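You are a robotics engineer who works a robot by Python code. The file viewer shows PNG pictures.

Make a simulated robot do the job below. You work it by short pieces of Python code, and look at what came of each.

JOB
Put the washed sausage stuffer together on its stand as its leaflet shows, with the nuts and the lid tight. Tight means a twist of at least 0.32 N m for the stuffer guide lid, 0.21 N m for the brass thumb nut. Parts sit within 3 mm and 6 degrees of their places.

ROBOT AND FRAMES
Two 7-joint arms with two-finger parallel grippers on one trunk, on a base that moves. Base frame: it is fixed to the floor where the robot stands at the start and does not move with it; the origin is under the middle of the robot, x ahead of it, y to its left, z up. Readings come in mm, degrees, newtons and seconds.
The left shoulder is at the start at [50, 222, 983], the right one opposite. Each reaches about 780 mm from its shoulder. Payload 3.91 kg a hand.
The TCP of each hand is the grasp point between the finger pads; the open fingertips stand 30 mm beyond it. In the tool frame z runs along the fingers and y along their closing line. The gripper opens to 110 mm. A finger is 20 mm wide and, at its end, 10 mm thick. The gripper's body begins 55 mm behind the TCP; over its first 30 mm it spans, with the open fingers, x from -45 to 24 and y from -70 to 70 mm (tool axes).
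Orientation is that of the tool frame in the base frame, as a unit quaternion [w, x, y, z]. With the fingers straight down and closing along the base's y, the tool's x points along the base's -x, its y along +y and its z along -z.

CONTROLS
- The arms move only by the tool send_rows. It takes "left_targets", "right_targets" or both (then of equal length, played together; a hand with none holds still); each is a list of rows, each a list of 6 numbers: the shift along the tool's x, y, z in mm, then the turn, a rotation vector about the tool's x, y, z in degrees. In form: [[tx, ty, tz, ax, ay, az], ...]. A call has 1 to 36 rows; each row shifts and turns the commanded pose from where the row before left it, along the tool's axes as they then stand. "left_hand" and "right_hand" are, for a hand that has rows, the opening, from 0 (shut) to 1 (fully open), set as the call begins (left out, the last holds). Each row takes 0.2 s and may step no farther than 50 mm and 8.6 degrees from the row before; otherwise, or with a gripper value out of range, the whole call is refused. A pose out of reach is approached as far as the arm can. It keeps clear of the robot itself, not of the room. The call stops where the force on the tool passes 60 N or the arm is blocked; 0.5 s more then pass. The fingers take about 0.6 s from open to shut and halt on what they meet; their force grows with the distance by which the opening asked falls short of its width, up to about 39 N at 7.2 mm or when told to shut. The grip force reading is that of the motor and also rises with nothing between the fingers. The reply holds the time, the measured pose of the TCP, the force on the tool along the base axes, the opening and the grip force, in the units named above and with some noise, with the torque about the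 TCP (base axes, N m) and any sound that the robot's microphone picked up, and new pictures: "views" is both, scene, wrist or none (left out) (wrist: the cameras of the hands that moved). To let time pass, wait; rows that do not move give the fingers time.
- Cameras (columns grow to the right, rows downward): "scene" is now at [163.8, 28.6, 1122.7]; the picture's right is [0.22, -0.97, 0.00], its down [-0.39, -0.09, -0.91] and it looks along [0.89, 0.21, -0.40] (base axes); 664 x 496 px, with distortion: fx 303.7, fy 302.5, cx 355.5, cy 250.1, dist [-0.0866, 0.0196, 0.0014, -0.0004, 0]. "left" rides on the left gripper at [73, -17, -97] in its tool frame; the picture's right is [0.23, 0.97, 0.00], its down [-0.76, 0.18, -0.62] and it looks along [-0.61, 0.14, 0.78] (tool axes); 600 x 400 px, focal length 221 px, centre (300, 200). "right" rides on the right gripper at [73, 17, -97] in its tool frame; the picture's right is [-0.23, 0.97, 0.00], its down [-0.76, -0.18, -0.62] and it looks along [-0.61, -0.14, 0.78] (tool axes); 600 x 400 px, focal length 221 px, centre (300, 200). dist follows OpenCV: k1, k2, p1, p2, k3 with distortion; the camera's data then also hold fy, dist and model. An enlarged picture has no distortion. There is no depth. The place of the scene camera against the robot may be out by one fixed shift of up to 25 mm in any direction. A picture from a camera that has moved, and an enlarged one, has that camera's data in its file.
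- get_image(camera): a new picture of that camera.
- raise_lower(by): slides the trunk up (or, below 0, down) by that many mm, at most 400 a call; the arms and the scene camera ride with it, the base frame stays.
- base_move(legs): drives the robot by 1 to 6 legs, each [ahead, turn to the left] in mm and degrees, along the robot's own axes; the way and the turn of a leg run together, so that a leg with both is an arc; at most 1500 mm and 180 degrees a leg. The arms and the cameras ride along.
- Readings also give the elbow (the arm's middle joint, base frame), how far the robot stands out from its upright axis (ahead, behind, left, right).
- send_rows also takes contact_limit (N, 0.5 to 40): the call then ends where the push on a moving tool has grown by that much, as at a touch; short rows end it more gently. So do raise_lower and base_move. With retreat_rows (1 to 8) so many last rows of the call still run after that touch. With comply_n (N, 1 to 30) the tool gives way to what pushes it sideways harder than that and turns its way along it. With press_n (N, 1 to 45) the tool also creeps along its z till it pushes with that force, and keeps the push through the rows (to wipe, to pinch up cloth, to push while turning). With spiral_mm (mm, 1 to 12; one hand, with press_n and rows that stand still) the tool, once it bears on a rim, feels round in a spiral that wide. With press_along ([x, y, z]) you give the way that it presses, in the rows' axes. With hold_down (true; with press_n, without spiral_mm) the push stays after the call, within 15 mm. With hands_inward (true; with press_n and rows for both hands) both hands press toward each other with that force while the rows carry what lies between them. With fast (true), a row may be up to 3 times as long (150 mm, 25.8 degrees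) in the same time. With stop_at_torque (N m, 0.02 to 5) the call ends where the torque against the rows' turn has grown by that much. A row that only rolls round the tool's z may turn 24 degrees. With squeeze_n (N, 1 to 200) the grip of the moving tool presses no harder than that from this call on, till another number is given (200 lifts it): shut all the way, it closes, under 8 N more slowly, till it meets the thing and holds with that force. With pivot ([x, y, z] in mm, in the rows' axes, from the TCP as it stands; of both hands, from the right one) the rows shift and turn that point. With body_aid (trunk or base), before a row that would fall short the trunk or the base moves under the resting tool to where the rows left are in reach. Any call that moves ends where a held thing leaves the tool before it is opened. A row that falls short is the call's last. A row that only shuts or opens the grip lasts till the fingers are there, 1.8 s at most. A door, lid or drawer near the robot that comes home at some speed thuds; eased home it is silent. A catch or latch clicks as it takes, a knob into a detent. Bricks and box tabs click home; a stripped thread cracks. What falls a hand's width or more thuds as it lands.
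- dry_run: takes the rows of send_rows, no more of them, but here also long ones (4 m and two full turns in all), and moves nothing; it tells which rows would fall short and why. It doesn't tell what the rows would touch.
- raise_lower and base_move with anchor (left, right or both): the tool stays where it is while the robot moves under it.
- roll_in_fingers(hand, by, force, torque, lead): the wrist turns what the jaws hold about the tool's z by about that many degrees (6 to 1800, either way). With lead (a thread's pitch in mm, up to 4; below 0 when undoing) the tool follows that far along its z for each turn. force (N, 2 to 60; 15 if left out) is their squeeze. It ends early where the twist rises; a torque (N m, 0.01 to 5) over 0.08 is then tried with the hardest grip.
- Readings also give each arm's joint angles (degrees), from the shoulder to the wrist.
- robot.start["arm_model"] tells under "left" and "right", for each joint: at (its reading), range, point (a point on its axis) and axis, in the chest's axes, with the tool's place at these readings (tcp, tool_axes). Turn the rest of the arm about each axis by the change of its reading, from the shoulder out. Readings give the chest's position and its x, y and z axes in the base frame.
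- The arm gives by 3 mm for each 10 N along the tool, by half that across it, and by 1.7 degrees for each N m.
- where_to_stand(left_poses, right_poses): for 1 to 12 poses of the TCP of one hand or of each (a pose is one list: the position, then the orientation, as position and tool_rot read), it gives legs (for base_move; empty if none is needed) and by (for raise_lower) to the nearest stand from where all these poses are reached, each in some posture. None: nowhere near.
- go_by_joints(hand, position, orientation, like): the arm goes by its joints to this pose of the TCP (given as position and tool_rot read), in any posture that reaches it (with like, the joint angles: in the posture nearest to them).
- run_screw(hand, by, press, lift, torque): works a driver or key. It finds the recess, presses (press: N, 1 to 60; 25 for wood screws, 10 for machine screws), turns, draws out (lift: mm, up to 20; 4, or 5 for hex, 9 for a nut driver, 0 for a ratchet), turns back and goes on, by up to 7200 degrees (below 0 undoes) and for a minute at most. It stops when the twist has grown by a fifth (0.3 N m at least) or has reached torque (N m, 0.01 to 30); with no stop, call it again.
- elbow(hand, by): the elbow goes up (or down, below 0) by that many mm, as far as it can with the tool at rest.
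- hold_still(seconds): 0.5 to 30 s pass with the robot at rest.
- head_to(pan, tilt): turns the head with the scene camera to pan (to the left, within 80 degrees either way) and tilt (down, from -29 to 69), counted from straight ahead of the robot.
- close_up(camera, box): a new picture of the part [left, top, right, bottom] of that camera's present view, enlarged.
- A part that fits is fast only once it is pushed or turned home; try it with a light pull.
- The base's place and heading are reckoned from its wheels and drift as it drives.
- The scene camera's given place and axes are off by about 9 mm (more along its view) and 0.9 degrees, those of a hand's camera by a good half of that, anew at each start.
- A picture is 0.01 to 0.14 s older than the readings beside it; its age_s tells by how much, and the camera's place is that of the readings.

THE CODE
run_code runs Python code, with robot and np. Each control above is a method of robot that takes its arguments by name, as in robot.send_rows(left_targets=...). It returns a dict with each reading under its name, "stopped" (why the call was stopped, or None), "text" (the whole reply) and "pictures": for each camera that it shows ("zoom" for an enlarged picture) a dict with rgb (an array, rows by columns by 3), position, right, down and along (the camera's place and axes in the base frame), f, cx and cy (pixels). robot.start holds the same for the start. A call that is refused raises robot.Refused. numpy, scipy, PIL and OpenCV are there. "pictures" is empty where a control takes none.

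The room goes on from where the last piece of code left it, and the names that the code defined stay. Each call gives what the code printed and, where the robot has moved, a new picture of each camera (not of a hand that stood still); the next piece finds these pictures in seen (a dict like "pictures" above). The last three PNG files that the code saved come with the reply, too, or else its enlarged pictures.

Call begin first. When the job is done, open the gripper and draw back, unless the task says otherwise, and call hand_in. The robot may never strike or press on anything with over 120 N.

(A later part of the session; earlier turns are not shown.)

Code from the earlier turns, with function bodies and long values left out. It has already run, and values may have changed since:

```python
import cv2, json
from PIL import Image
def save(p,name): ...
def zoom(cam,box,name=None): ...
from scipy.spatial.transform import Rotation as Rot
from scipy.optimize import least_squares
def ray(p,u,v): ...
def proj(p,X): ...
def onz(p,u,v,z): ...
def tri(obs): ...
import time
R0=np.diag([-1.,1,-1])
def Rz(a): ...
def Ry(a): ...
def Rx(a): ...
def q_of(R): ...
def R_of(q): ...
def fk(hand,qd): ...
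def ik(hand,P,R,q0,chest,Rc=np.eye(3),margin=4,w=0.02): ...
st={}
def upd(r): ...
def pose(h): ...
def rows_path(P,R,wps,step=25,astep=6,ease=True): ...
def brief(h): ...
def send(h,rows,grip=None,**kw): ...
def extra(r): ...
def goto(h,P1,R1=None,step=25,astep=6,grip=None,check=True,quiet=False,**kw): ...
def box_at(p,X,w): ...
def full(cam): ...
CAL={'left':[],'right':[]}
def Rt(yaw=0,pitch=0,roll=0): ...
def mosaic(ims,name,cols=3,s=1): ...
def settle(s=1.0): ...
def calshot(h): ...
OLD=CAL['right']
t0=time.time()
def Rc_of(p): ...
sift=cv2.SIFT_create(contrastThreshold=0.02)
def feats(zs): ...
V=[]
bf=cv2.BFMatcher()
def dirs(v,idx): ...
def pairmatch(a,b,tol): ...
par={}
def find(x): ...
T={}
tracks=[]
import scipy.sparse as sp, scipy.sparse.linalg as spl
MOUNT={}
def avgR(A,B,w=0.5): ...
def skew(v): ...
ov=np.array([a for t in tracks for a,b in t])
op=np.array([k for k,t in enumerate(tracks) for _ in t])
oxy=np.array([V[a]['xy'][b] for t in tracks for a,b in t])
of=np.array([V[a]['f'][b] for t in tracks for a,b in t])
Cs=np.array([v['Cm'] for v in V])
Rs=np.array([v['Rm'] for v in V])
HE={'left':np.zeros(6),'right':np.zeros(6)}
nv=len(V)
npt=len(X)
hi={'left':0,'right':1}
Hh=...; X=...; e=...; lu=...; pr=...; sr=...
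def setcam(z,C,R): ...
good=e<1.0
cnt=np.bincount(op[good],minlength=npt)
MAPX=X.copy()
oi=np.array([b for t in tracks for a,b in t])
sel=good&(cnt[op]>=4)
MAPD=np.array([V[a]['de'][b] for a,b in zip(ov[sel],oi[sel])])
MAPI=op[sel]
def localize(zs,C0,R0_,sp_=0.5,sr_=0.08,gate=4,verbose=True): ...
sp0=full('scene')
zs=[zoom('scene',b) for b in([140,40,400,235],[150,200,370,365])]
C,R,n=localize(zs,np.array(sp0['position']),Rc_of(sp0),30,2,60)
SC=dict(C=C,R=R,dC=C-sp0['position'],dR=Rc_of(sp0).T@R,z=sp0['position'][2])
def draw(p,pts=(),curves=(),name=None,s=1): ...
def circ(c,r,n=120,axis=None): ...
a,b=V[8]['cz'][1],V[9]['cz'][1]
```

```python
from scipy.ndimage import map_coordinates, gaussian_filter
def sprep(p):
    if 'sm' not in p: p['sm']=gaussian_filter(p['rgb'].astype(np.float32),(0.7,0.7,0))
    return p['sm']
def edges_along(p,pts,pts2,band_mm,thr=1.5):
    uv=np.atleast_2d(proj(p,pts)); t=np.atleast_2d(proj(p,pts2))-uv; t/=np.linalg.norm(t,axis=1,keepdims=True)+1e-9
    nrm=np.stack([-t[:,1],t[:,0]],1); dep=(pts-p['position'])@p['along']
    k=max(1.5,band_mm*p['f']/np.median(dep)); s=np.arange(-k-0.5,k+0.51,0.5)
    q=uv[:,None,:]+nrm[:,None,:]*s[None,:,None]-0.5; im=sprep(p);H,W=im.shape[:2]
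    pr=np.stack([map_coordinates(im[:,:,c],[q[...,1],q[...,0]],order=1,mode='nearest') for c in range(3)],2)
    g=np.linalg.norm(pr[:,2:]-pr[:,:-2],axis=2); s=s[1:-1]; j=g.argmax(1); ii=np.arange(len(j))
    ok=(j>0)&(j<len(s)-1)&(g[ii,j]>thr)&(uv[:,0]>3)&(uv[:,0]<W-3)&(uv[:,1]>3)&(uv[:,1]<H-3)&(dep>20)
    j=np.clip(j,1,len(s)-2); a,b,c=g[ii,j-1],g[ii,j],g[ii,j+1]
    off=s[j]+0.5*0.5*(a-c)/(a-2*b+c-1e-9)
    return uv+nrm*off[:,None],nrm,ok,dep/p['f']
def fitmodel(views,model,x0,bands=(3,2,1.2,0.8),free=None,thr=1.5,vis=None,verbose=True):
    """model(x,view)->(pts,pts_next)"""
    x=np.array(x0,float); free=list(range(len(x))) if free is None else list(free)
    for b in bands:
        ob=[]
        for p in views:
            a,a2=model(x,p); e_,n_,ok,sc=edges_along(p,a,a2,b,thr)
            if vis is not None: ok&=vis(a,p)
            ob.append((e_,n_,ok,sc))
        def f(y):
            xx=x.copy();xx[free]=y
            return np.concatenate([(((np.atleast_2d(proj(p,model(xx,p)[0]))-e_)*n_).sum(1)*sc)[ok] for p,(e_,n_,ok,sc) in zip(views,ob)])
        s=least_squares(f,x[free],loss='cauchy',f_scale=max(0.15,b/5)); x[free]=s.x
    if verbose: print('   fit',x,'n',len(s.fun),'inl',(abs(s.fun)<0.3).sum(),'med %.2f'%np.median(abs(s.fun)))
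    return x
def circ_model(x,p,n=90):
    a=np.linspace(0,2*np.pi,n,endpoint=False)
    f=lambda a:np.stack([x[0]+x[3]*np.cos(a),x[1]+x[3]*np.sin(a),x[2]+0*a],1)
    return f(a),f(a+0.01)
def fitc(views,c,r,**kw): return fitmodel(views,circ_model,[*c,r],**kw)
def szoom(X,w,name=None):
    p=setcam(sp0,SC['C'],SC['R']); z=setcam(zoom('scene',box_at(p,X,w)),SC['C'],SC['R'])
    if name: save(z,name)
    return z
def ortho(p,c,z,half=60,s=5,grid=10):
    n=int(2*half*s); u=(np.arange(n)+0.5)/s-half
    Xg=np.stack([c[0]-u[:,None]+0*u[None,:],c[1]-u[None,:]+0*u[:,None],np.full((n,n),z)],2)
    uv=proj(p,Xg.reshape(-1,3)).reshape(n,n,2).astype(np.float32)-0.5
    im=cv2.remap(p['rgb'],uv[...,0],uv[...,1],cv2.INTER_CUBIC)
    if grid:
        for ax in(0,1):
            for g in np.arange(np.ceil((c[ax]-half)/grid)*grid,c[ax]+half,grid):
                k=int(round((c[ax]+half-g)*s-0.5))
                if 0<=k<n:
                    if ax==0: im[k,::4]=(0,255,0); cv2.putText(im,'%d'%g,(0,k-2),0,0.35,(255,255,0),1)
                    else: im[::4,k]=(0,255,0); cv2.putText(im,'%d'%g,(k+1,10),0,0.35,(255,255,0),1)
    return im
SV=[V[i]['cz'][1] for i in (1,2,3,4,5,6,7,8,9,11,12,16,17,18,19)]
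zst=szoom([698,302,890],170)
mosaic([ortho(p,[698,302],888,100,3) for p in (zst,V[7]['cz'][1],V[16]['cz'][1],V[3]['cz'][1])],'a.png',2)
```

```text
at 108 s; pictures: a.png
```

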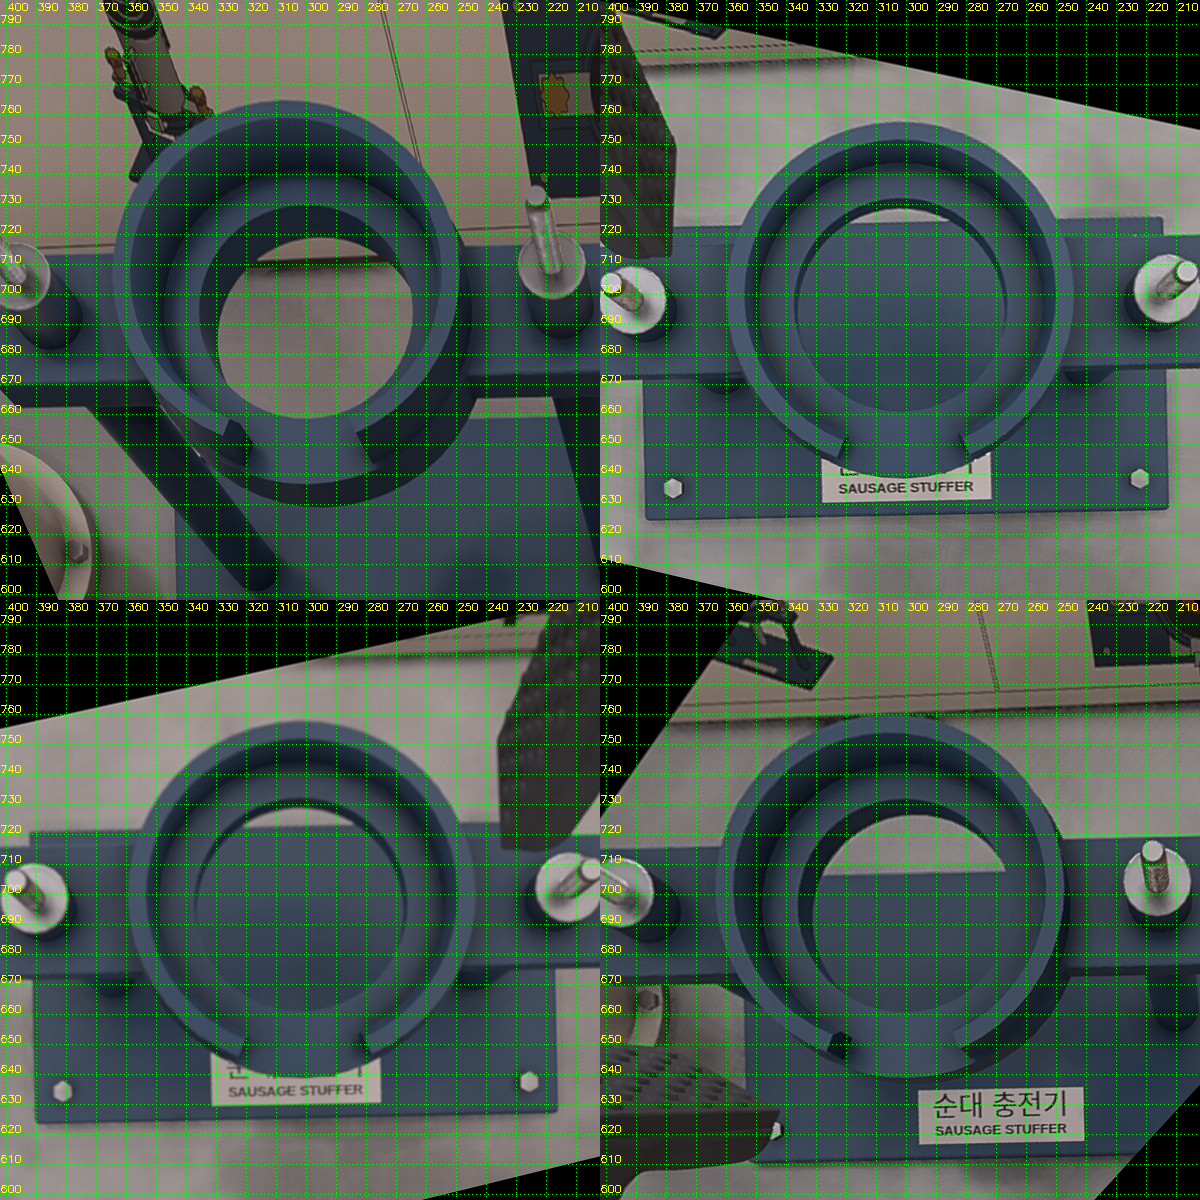

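```python
SV2=SV+[zst]
rim_o=fitc(SV2,[698,302,896],56); rim_i=fitc(SV2,[698,302,896],50,bands=(2,1.2,.8))
hole=fitc(SV2,[698,302,884],36)
colR=fitc(SV2,[700.1,215.2,898],11,bands=(2,1.2,.8)); colL=fitc(SV2,[695.6,388.3,898],11,bands=(2,1.2,.8))
stR=fitc(SV2,[700.1,215.2,916],3.2,bands=(1.2,.8)); stL=fitc(SV2,[695.6,388.3,916],3.2,bands=(1.2,.8))
cs=[circ(x[:3],x[3]) for x in(rim_o,rim_i,hole,colR,colL,stR,stL)]
draw(zst,curves=cs,name='a.png',s=1.5)
zf=szoom([660,490,860],120)
print(len(V))
mosaic([ortho(p,[655,490],870,70,4) for p in (zf,setcam(CAL['left'][0]['full'],Cs[10],Rs[10]),setcam(CAL['left'][10]['full'],Cs[20],Rs[20]),setcam(CAL['right'][7]['full'],Cs[7],Rs[7]))],'b.png',2)
```

```text
fit [697.26 301.73 896.78  56.04] n 1196 inl 1135 med 0.08
   fit [697.29 301.72 896.81  50.23] n 1245 inl 1209 med 0.08
   fit [697.32 301.72 884.71  35.95] n 1356 inl 1291 med 0.09
   fit [699.42 215.65 897.48  10.88] n 1221 inl 1059 med 0.14
   fit [695.81 387.85 897.41  10.86] n 1359 inl 1069 med 0.15
   fit [699.1  215.59 917.1    2.98] n 1199 inl 1125 med 0.11
   fit [695.52 387.84 917.1    2.98] n 1336 inl 1246 med 0.11
28
at 108 s; pictures: a.png, b.png
```

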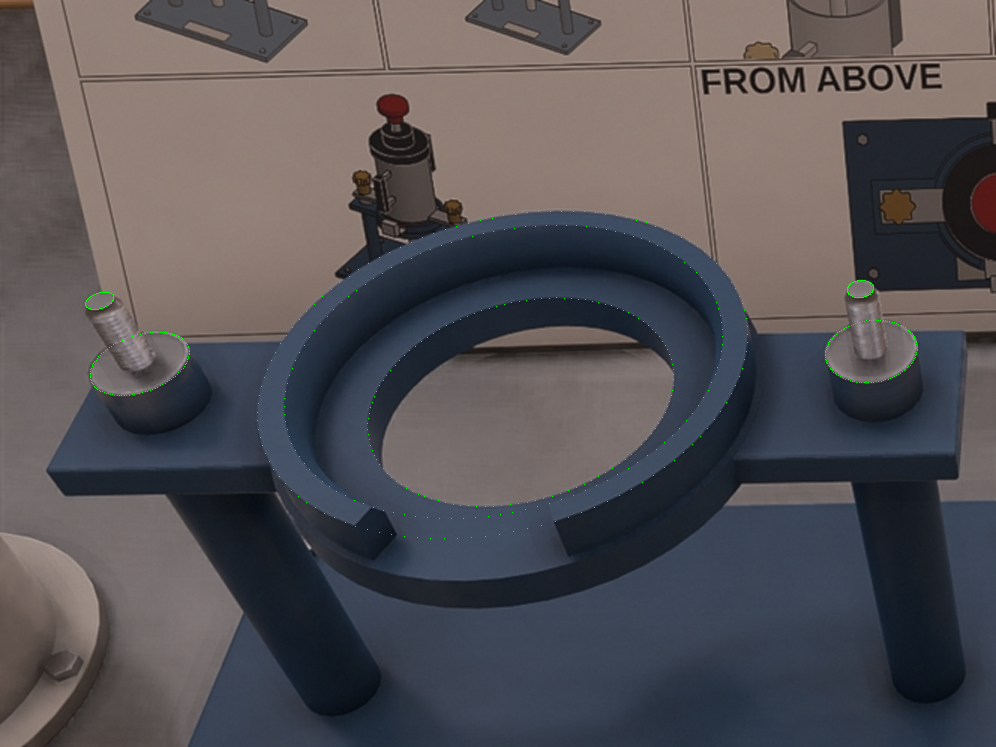

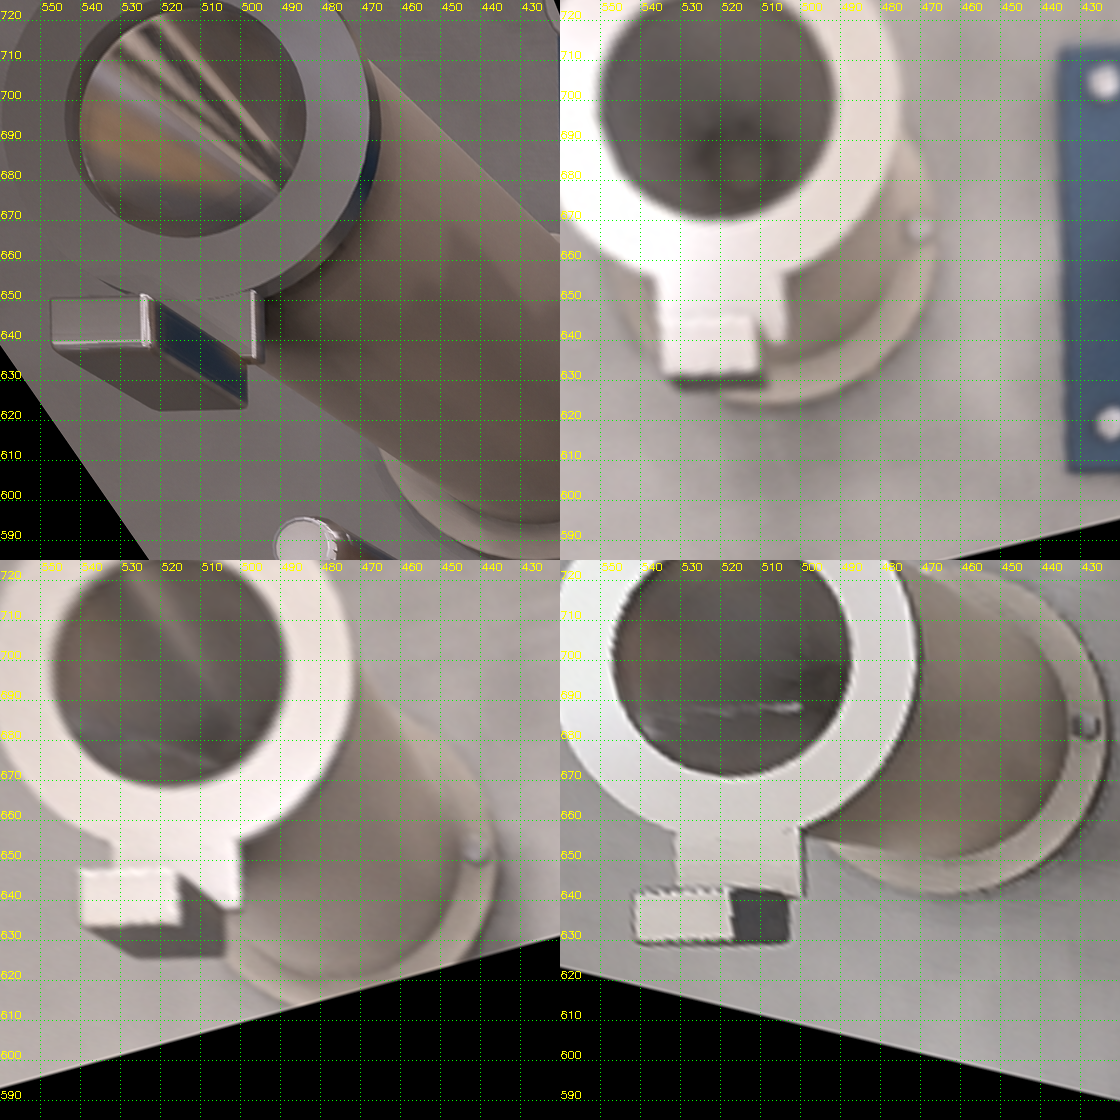

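```python
STC=np.array([697.3,301.72]); STYAW=1.2
def hcam(h,p):
    t,Rm=MOUNT[h]; P,R=pose(h); he=HE[h]
    Cm=(np.array(p['position'])+P+R@t)/2; Rmm=avgR(Rc_of(p),R@Rm,0.35)
    return Cm+Rmm@he[3:],Rmm@Rot.from_rotvec(he[:3]).as_matrix()
def cam2tcp(h,C,Rc):
    t,Rm=MOUNT[h]; he=HE[h]; Rmm=Rc@Rot.from_rotvec(he[:3]).as_matrix().T
    R=Rmm@Rm.T; return C-Rmm@he[3:]-R@t,R
LAST={}
def look(h,loc=False):
    p=full(h); C,R=hcam(h,p)
    if loc:
        zs=[zoom(h,box_at(setcam(p,C,R),X_,240)) for X_ in([830,290,860],[650,300,770])]
        C,R,n=localize(zs,C,R)
    p=setcam(p,C,R); p['tcp']=cam2tcp(h,C,R); LAST[h]=p; return p
def hzoom(h,X_,w,name=None):
    p=LAST[h]; z=setcam(zoom(h,box_at(p,X_,w)),p['position'],Rc_of(p)); z['tcp']=p['tcp']
    if name: save(z,name)
    return z
FV=[zf]
for P,R in [([670,520,1000],R0),([640,470,990],Rt(20,-10)),([660,560,980],Rt(-45,0))]:
    goto('left',P,R); settle(0.5); look('left',True); FV.append(hzoom('left',[680,520,865],200))
fo=fitc(FV,[702,521,864],46,bands=(4,2,1.2,.8)); fi=fitc(FV,[702,521,864],30,bands=(4,2,1.2,.8))
mosaic([draw(p,curves=[circ(x[:3],x[3]) for x in(fo,fi)]) for p in FV],'a.png',2)
```

```text
>> left joints allow a turn about the tool's z of: [200.0, -160.0]
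left P [670.4 521.3 996.2] yaw,pitch,roll [0.   0.11 0.46] F [ 0.4 -1.1 -0.5] M [-0.01  0.01  0.  ] w 110.1 gf 0.1 stop: None
   loc n 181 inl 142 med mm 0.27 d [-0.02  0.04  0.12  0.46  0.21 -1.1 ]
   >> left joints allow a turn about the tool's z of: [240.0, -120.0]
left P [639.8 470.4 992.5] yaw,pitch,roll [ 20.12 -10.02  -0.03] F [-0.4 -0.3 -0.5] M [ 0.   -0.02  0.02] w 110.1 gf 0.1 stop: None
   loc n 84 inl 55 med mm 0.42 d [ 0.01  0.03 -0.02  0.28 -0.04 -0.18]
   >> left joints allow a turn about the tool's z of: [150.0, -210.0]
left P [660.1 560.6 978.5] yaw,pitch,roll [-45.18  -0.06   0.15] F [ 0.4 -0.9  0. ] M [ 0.02  0.02 -0.06] w 110.1 gf 0.1 stop: None
   fit [702.94 522.29 862.73  47.12] n 327 inl 271 med 0.08
   fit [702.87 522.27 862.76  30.89] n 332 inl 294 med 0.06
at 116 s; pictures: scene, left, a.png
```

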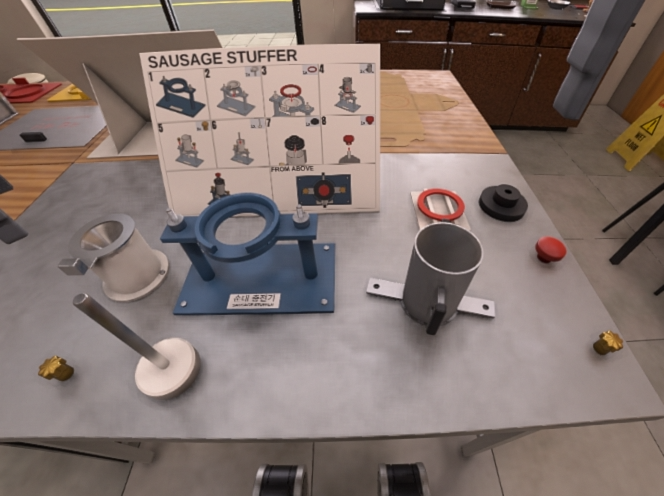

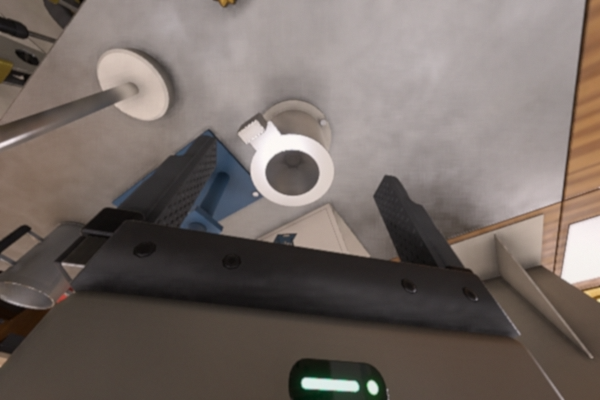

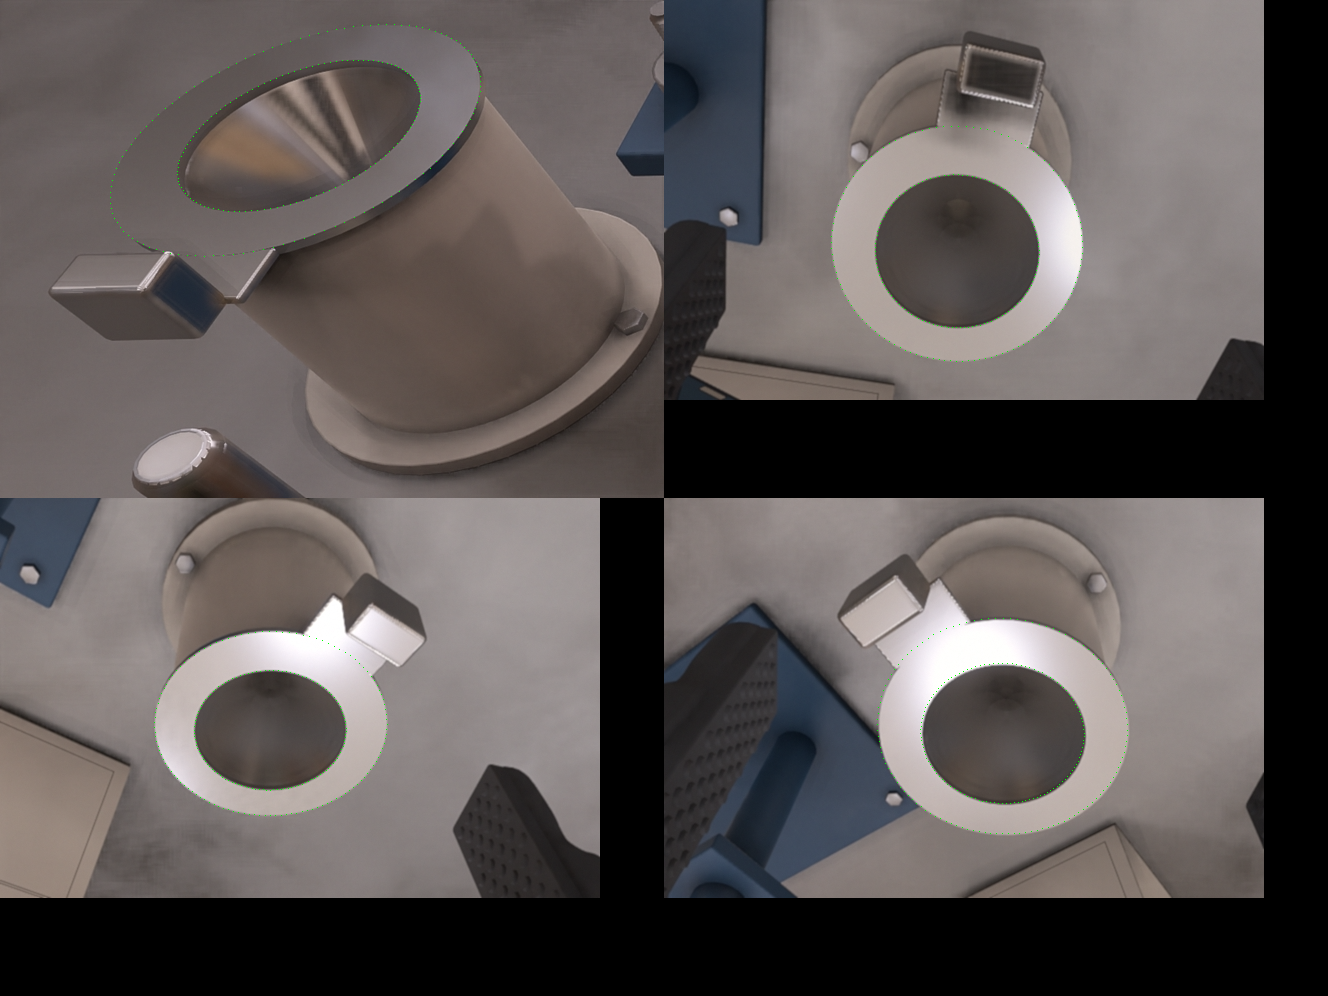

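```python
cor=dict(nr=[(148,291),(300,46),(374,106),(175,116)],nl=[(51,292),(379,62),(425,140),(230,76)],fl=[(79,255),(372,108),(401,169),(258,108)],fr=[(170,253),(294,92),(349,135),(202,149)])
CP={}
for k,uv in cor.items():
    CP[k],e_=tri([(p,*u) for p,u in zip(FV,uv)]); print(k,CP[k],e_)
print(np.mean(list(CP.values()),0))
print('bottom nr',tri([(FV[0],199,337),(FV[2],366,76)]))
print('tongue',onz(FV[1],282,70,862.75),onz(FV[1],274,127,862.75),onz(FV[1],377,90,862.75),onz(FV[1],367,147,862.75))
print('tube bottom',tri([(FV[1],294,208),(FV[3],344,172)]))
c=np.mean(list(CP.values()),0); d=np.array([702.9,522.28])-c[:2]; print(np.linalg.norm(d),np.degrees(np.arctan2(d[1],d[0])))
# leaflet: funnel picture
zoom('scene',[212,66,266,118],'a.png')
zoom('scene',[290,165,360,215],'b.png')
```

```text
nr [630.33 509.42 879.81] [0.34 1.02 0.99 0.39]
nl [629.33 531.93 880.63] [0.31 0.16 0.25 0.22]
fl [641.66 533.29 880.5 ] [0.16 0.2  0.18 0.24]
fr [642.4  510.01 880.64] [0.25 0.76 0.6  0.38]
[635.93 521.16 880.4 ]
bottom nr (array([629.93, 509.46, 860.81]), array([0.05, 0.05]))
tongue [641.24 504.9  862.75] [658.73 505.83 862.75] [639.87 536.1  862.75] [657.79 537.99 862.75]
tube bottom (array([705.42, 522.52, 802.86]), array([1.27, 1.27]))
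66.98163757757894 0.9574242966575561
at 116 s; pictures: a.png, b.png
```

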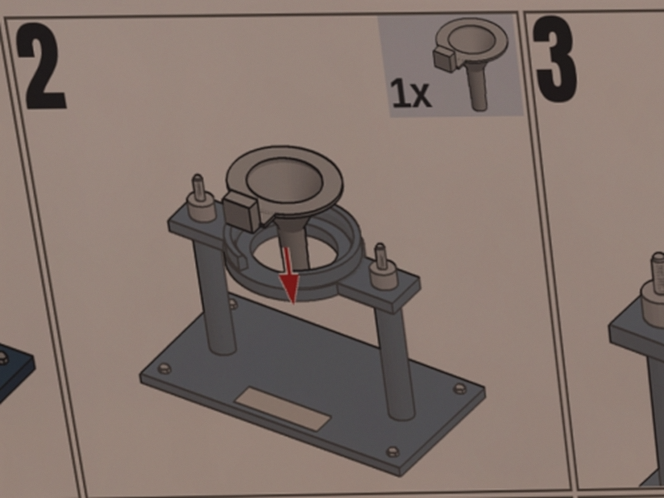

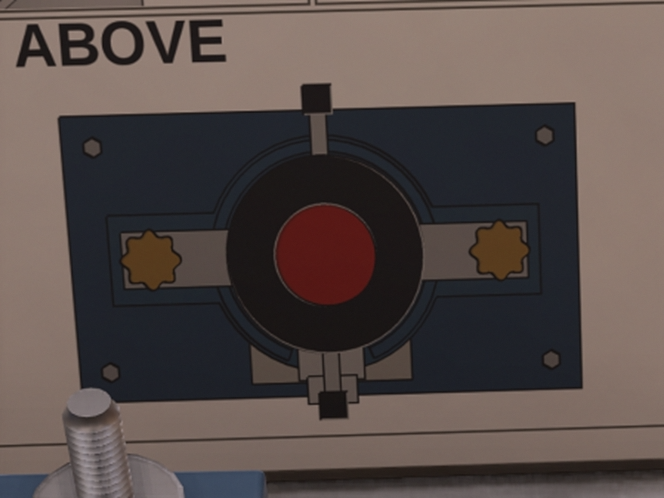

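```python
FUN=np.array([702.9,522.28,862.75]); FY=1.2
tab=FUN[:2]-67*np.array([np.cos(np.radians(FY)),np.sin(np.radians(FY))])
Rg=Rt(-90+FY)
goto('left',[tab[0],tab[1],950],Rg,grip=34/110); settle(0.5); p=look('left',True)
print(p['tcp'][0],st['left_joint angles'])
def tips(h,p):
    P,R=p['tcp']; w=st[h+'_grip_width']/2
    return [P+R@np.array([x,s*(w+t),30]) for x in(-10,10) for s in(-1,1) for t in(0,10)]
z=hzoom('left',p['tcp'][0]+[0,0,-30],200)
draw(z,pts=tips('left',p)+list(CP.values()),curves=[circ(FUN,47.1)],name='a.png',s=1.5)
z=szoom([636,521,900],130); draw(z,pts=tips('left',p)+list(CP.values()),name='b.png',s=1.5)
```

```text
>> left joints allow a turn about the tool's z of: [120.0, -250.0]
left P [636.2 518.8 948.9] yaw,pitch,roll [-88.87   0.25  -0.24] F [ 0.7 -0.5 -1.1] M [-0.02  0.01  0.01] w 33.9 gf 0.0 stop: None
   loc n 68 inl 48 med mm 0.36 d [ 0.03 -0.02  0.   -0.49  0.65  0.36]
[635.38 519.3  949.22] [-35.8, 111.2, 37.0, 112.8, 105.6, -83.1, -54.4]
at 119 s; pictures: scene, left, a.png, b.png
```

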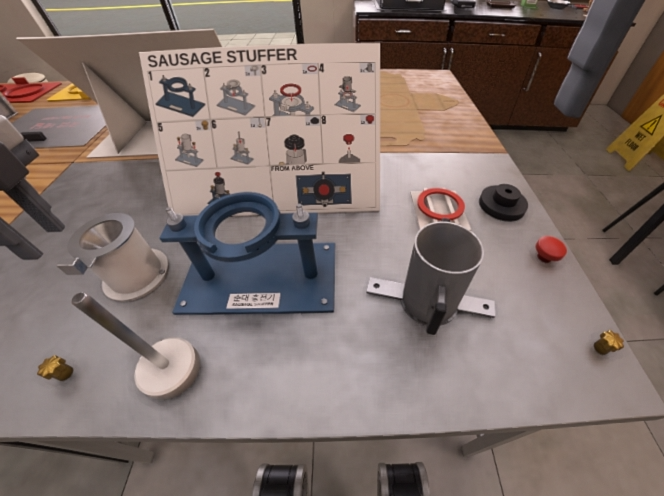

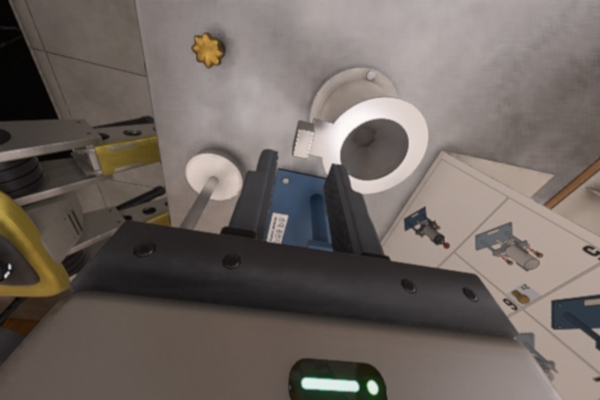

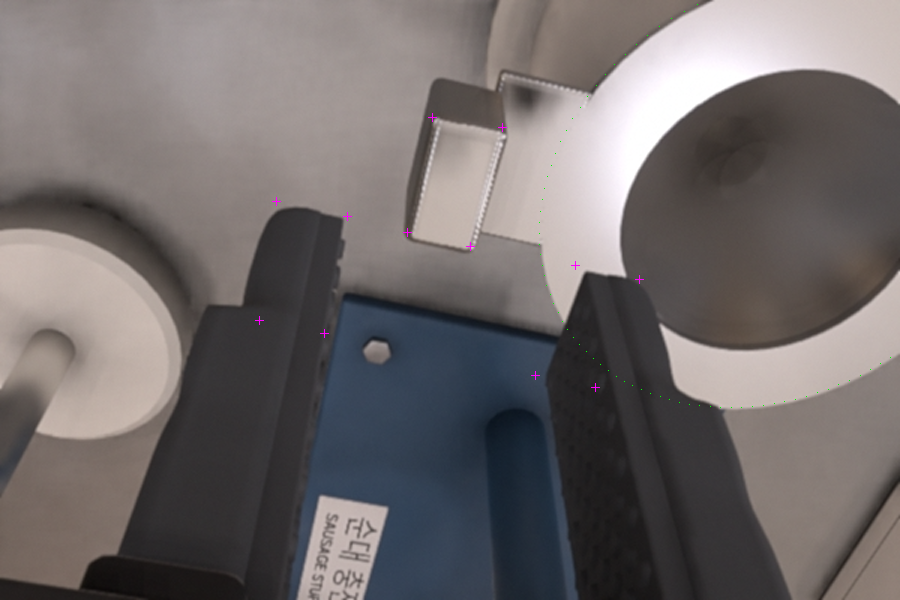

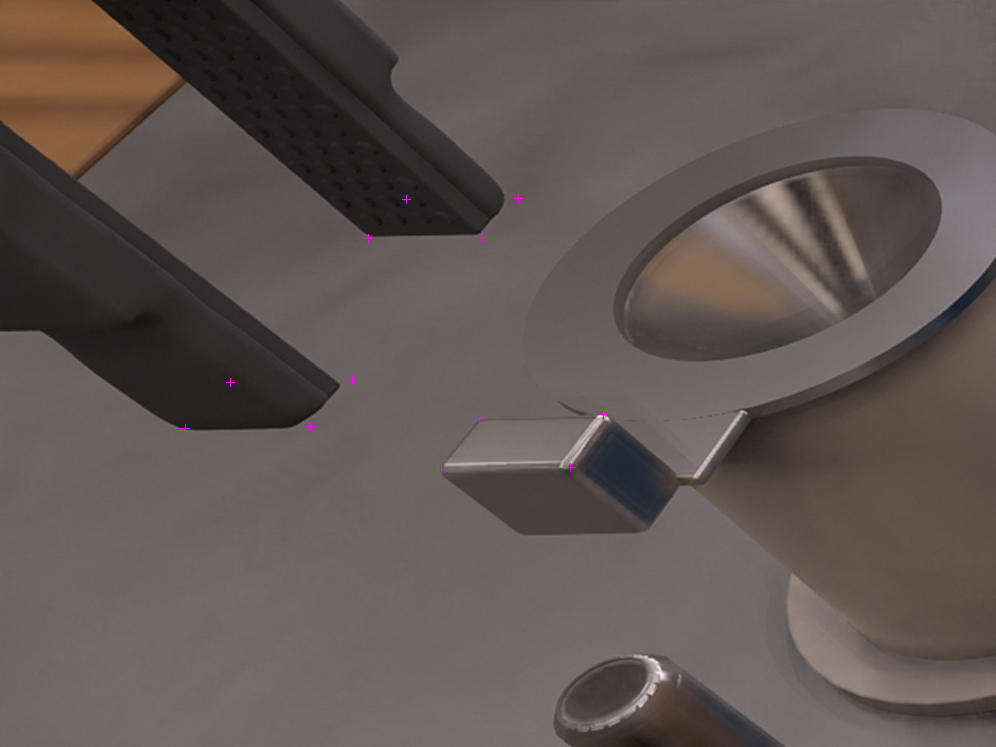

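```python
def rel(h,P0,R0_,P1,R1,step=20,astep=5,grip=None,quiet=False,**kw):
    rows=rows_path(np.array(P0,float),R0_,[(P1,R1)],step,astep)
    for i in range(0,len(rows),36):
        r=send(h,rows[i:i+36],grip=grip,**kw); 
        for l in r['text'].split('\n'):
            if not l.startswith(('time_s','left_','right_','trunk','robot x','stands','chest','head')) and 'joints allow' not in l: print('   >>',l)
        if r['stopped']: break
    if not quiet: brief(h)
    return r
def fine(h,P1,R1,**kw):
    P,R=LAST[h]['tcp']; return rel(h,P,R,P1,R1,**kw)
def est(h,loc=True,s=0.5):
    settle(s); p=look(h,loc); P,R=p['tcp']
    print('   est',h,P,Rot.from_matrix(R@R0.T).as_euler('ZYX',degrees=True),'F',np.array(st[h+'_ft_force'])); return P,R
fine('left',[tab[0],tab[1],920],Rg); est('left')
fine('left',[tab[0],tab[1],894.7],Rg,step=5,contact_limit=6); est('left')
p=LAST['left'];z=hzoom('left',p['tcp'][0]+[0,0,-30],200)
draw(z,pts=list(CP.values()),curves=[circ(FUN,47.1)],name='a.png')
z=szoom([636,521,880],130,'b.png')
```

```text
left P [636.8 522.1 919.1] yaw,pitch,roll [-88.7   -0.25   0.24] F [ 0.3 -0.3 -0.1] M [ 0.02  0.01 -0.03] w 33.9 gf 0.0 stop: None
   loc n 58 inl 43 med mm 0.34 d [ 0.02  0.01 -0.    0.16 -0.1  -0.29]
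   est left [636.04 521.45 919.89] [-88.79  -0.34   0.25] F [ 0.6  0.2 -0.6]
left P [637.2 520.1 895.3] yaw,pitch,roll [-88.7    0.    -0.16] F [-0.3  0.  -0.1] M [0.01 0.02 0.02] w 33.9 gf 0.0 stop: None
   loc n 20 inl 14 med mm 0.56 d [ 0.05 -0.14 -0.   -0.64 -0.24 -0.56]
   est left [636.16 520.1  894.98] [-88.75   0.11  -0.37] F [ 1.  -0.3  0.1]
at 123 s; pictures: scene, left, a.png, b.png
```

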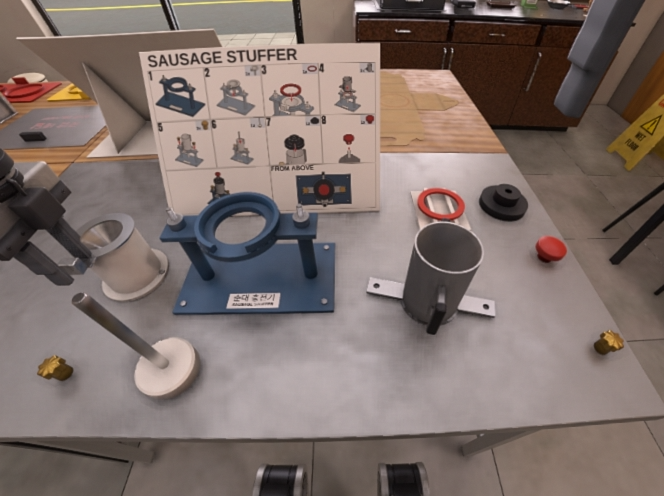

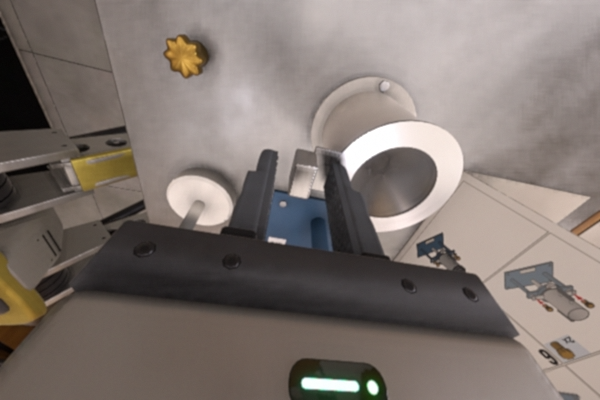

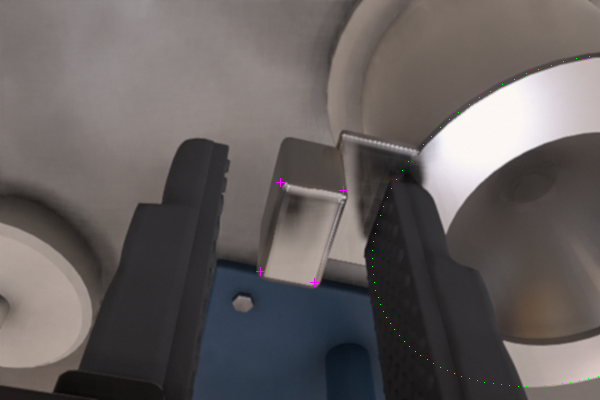

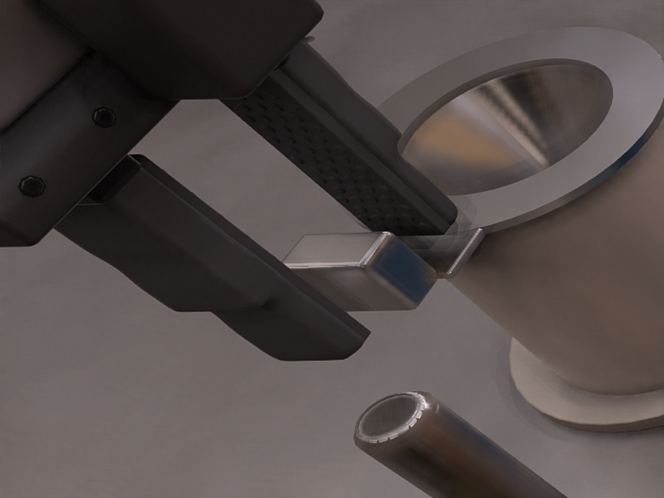

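```python
Z=[[0]*6]
r=send('left',Z*3,grip=0,squeeze_n=12); brief('left')
r=send('left',Z*3,grip=0,squeeze_n=200); brief('left')
P,R=LAST['left']['tcp']
rel('left',P,R,P+[0,0,15],R,step=5,contact_limit=10); P,R=est('left')
def tcirc_model(x,p,n=90):
    a=np.linspace(0,2*np.pi,n,endpoint=False); Rr=Rx(x[4])@Ry(x[5])
    f=lambda a:x[:3]+np.stack([x[3]*np.cos(a),x[3]*np.sin(a),0*a],1)@Rr.T
    return f(a),f(a+0.01)
def multi_model(rads):
    def m(x,p):
        A=[];B=[];Rr=Rx(x[3])@Ry(x[4])
        for r_,dz in rads:
            a,b=tcirc_model(np.r_[x[:3]+Rr[:,2]*dz,r_,x[3],x[4]],p);A.append(a);B.append(b)
        return np.vstack(A),np.vstack(B)
    return m
z1=hzoom('left',FUN+[0,0,15],220); z2=szoom(FUN+[-20,0,15],130)
fm=multi_model([(47.1,0),(30.9,0)])
x=fitmodel([z1,z2],fm,[*(FUN+[0,0,15]),0,0])
mosaic([draw(p,curves=[fm(x,p)[0]]) for p in(z1,z2)],'a.png',2)
```

```text
left P [637.1 520.  895.3] yaw,pitch,roll [-88.7    0.    -0.16] F [-0.5  0.3  0.9] M [-0.02  0.01  0.01] w 13.9 gf 11.5 stop: None
left P [637.1 520.  895.3] yaw,pitch,roll [-88.7    0.    -0.16] F [ 0.4 -0.8  0.3] M [ 0.07 -0.03  0.03] w 13.2 gf 38.1 stop: None
left P [636.8 519.5 910.6] yaw,pitch,roll [-88.87   0.08  -0.24] F [ 0.6  0.  -1.9] M [-0.01  0.06  0.03] w 13.2 gf 39.9 stop: None
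   loc n 28 inl 18 med mm 0.46 d [ 0.08 -0.06 -0.03 -0.29  0.14 -0.51]
   est left [635.52 520.14 910.28] [-88.72   0.18  -0.2 ] F [ 0.3  0.3 -1.4]
   fit [703.09 522.04 877.92  -0.06  -0.28] n 323 inl 233 med 0.12
at 127 s; pictures: scene, left, a.png
```

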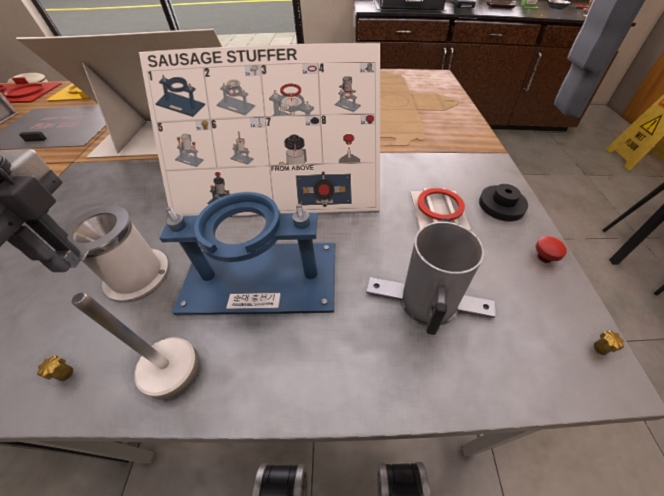

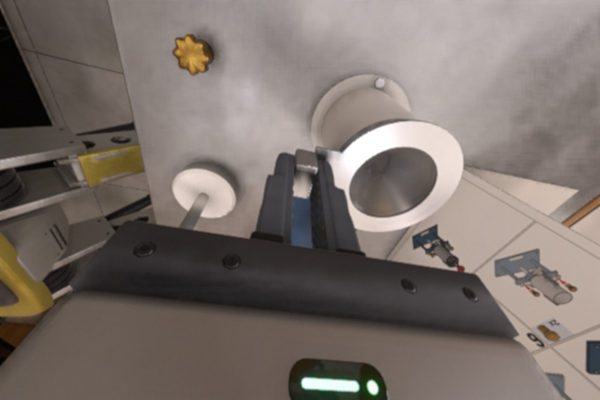

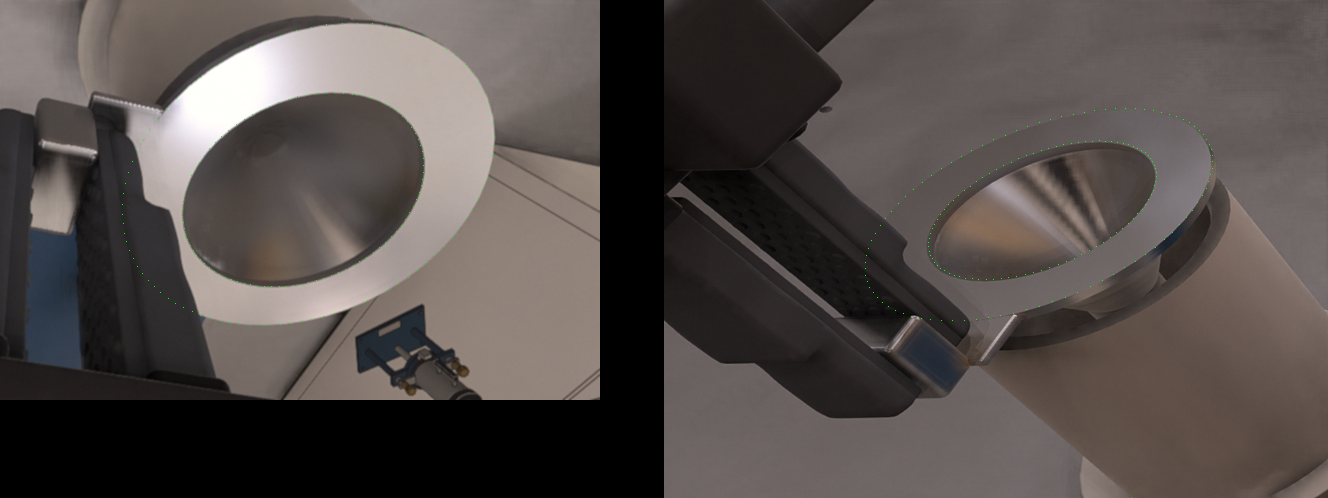

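```python
off=x[:3]-P; print(off)
Rh=R
goto('left',P+[0,0,160],Rh,step=20)
goto('left',[STC[0]-off[0],STC[1]-off[1],1070],Rh,step=20); P,R=est('left')
z2=szoom(P+off+[0,0,-50],220,'a.png')
```

```text
[ 67.57   1.9  -32.36]
   >> left joints allow a turn about the tool's z of: [110.0, -250.0]
left P [ 635.9  521.7 1068.9] yaw,pitch,roll [-88.87   0.08   0.08] F [-0.9 -0.2 -1.4] M [0.   0.09 0.03] w 13.2 gf 39.2 stop: None
   >> left joints allow a turn about the tool's z of: [150.0, -200.0]
left P [ 630.5  299.9 1069.4] yaw,pitch,roll [-88.7    0.16  -0.16] F [ 0.2 -0.5 -1.2] M [0.04 0.08 0.02] w 13.2 gf 38.8 stop: None
   loc n 94 inl 75 med mm 0.26 d [ 0.03 -0.04 -0.04 -0.58  0.37  0.13]
   est left [ 629.02  299.36 1069.59] [-88.67   0.24  -0.28] F [ 0.6  0.7 -1.9]
at 133 s; pictures: scene, left, a.png
```

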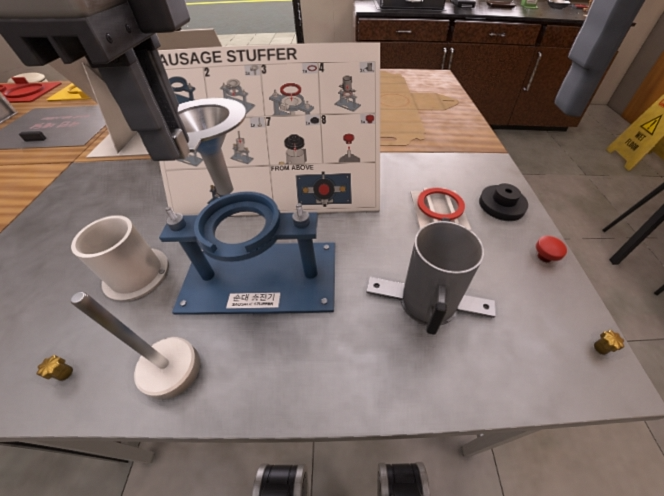

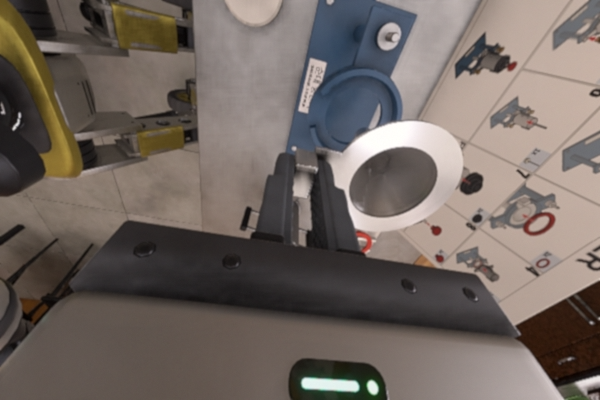

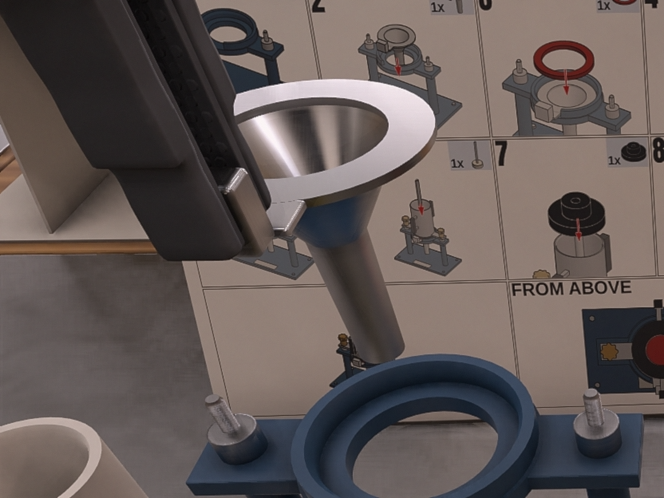

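```python
Rp=Rt(-90+1.2)
fine('left',np.r_[STC,908]-off,Rp,step=15); P,R=est('left')
z1=hzoom('left',P+off,240); z2=szoom(P+off+[-10,0,0],130)
x=fitmodel([z1,z2],fm,[*(P+off),0,0],bands=(2,1.2,.8))
mosaic([draw(p,curves=[fm(x,p)[0],circ(rim_i[:3],50.2),circ(rim_i[:3],56)]) for p in(z1,z2)],'a.png',2)
print(x[:3]-P)
```

```text
left P [629.6 300.1 939.2] yaw,pitch,roll [-88.7    0.25  -0.24] F [ 0.2 -0.6 -1.2] M [-0.01  0.09  0.  ] w 13.2 gf 39.3 stop: None
   loc n 155 inl 146 med mm 0.18 d [-0.01 -0.01  0.04 -0.26  0.05  0.18]
   est left [628.79 300.02 939.8 ] [-88.67   0.25  -0.31] F [ 0.5 -0.3 -1.5]
   fit [696.13 302.21 907.5    0.17   0.18] n 300 inl 277 med 0.04
[ 67.34   2.2  -32.3 ]
at 137 s; pictures: scene, left, a.png
```

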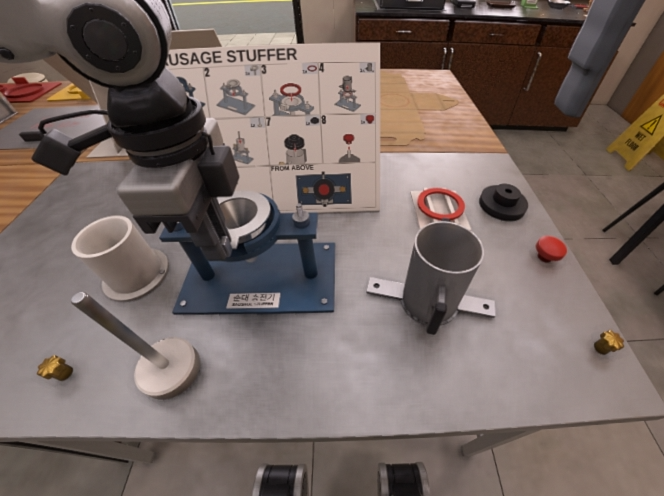

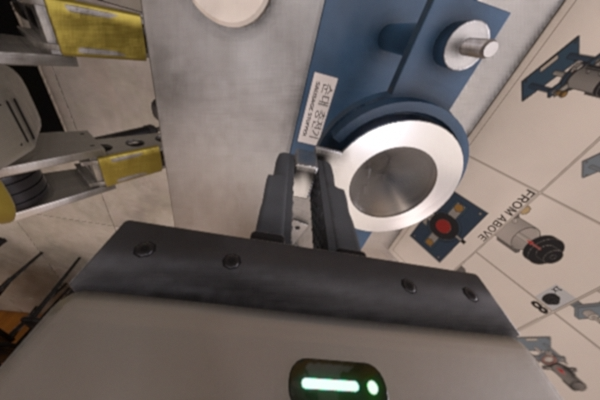

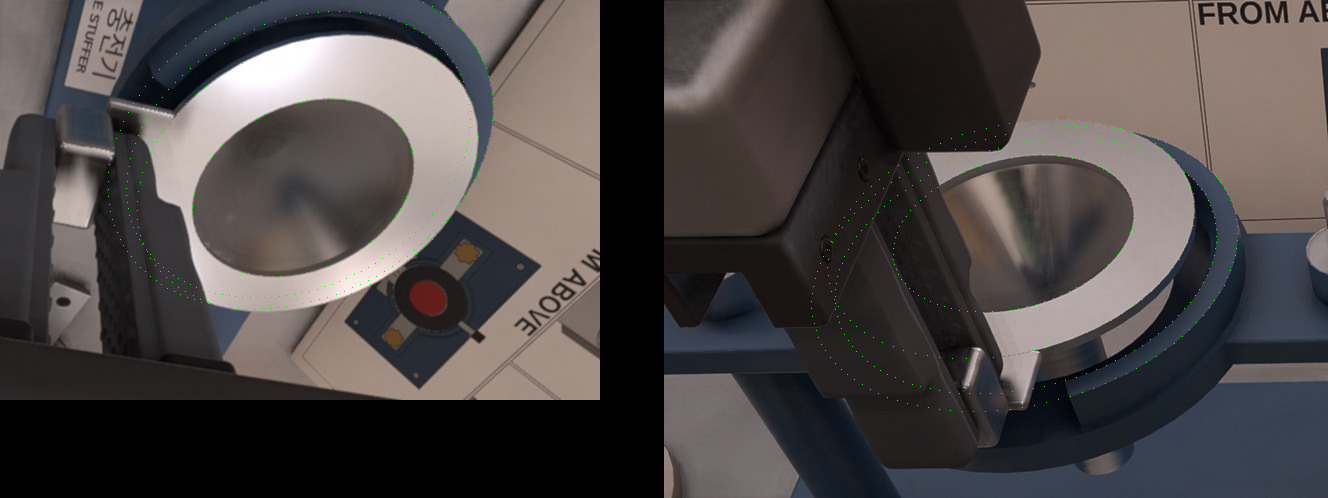

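```python
off=x[:3]-P
fine('left',np.r_[STC,893]-off,R,step=5,contact_limit=5); P,R=est('left')
z1=hzoom('left',P+off,240); z2=szoom(P+off+[-10,0,0],130)
x=fitmodel([z1,z2],fm,[*(P+off),0,0],bands=(1.5,1,.8)); off=x[:3]-P
fine('left',np.r_[STC,885.5]-off,R,step=1,contact_limit=4); P,R=est('left')
z1=hzoom('left',P+off,240); z2=szoom(P+off+[-10,0,0],130)
x=fitmodel([z1,z2],fm,[*(P+off),0,0],bands=(1.5,1,.8))
mosaic([draw(p,curves=[fm(x,p)[0]]) for p in(z1,z2)],'a.png',2)
```

```text
left P [630.8 299.  926.4] yaw,pitch,roll [-88.7    0.25  -0.24] F [-0.7 -0.3 -1.7] M [-0.01  0.09  0.04] w 13.2 gf 39.3 stop: None
   loc n 145 inl 120 med mm 0.23 d [-0.01 -0.04 -0.06 -0.34  0.04 -0.36]
   est left [630.65 298.98 925.62] [-88.68   0.26  -0.28] F [ 0.1  0.6 -0.4]
   fit [697.99 301.22 893.41   0.12   0.19] n 301 inl 267 med 0.05
   >> stopped in row 10 (left hand): the force on the tool changed by as much as was asked; the commanded pose now lies on the row's line, as far along as the tool got
left P [630.4 297.6 920.3] yaw,pitch,roll [-88.7    0.08  -0.08] F [ 0.1  0.4 -0.9] M [-0.07 -0.05  0.03] w 13.2 gf 38.7 stop: stopped in row 10 (left hand): the force on the tool changed by as much as was asked; the commanded pose now lies on the row's line, as far along as the tool got
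   loc n 135 inl 118 med mm 0.24 d [ 0.02 -0.06  0.01 -0.9   0.08 -0.22]
   est left [629.23 299.95 920.19] [-88.72   0.13  -0.19] F [-0.1  0.  -0.3]
   fit [696.64 301.97 887.93   0.35   0.02] n 267 inl 223 med 0.08
at 142 s; pictures: scene, left, a.png
```

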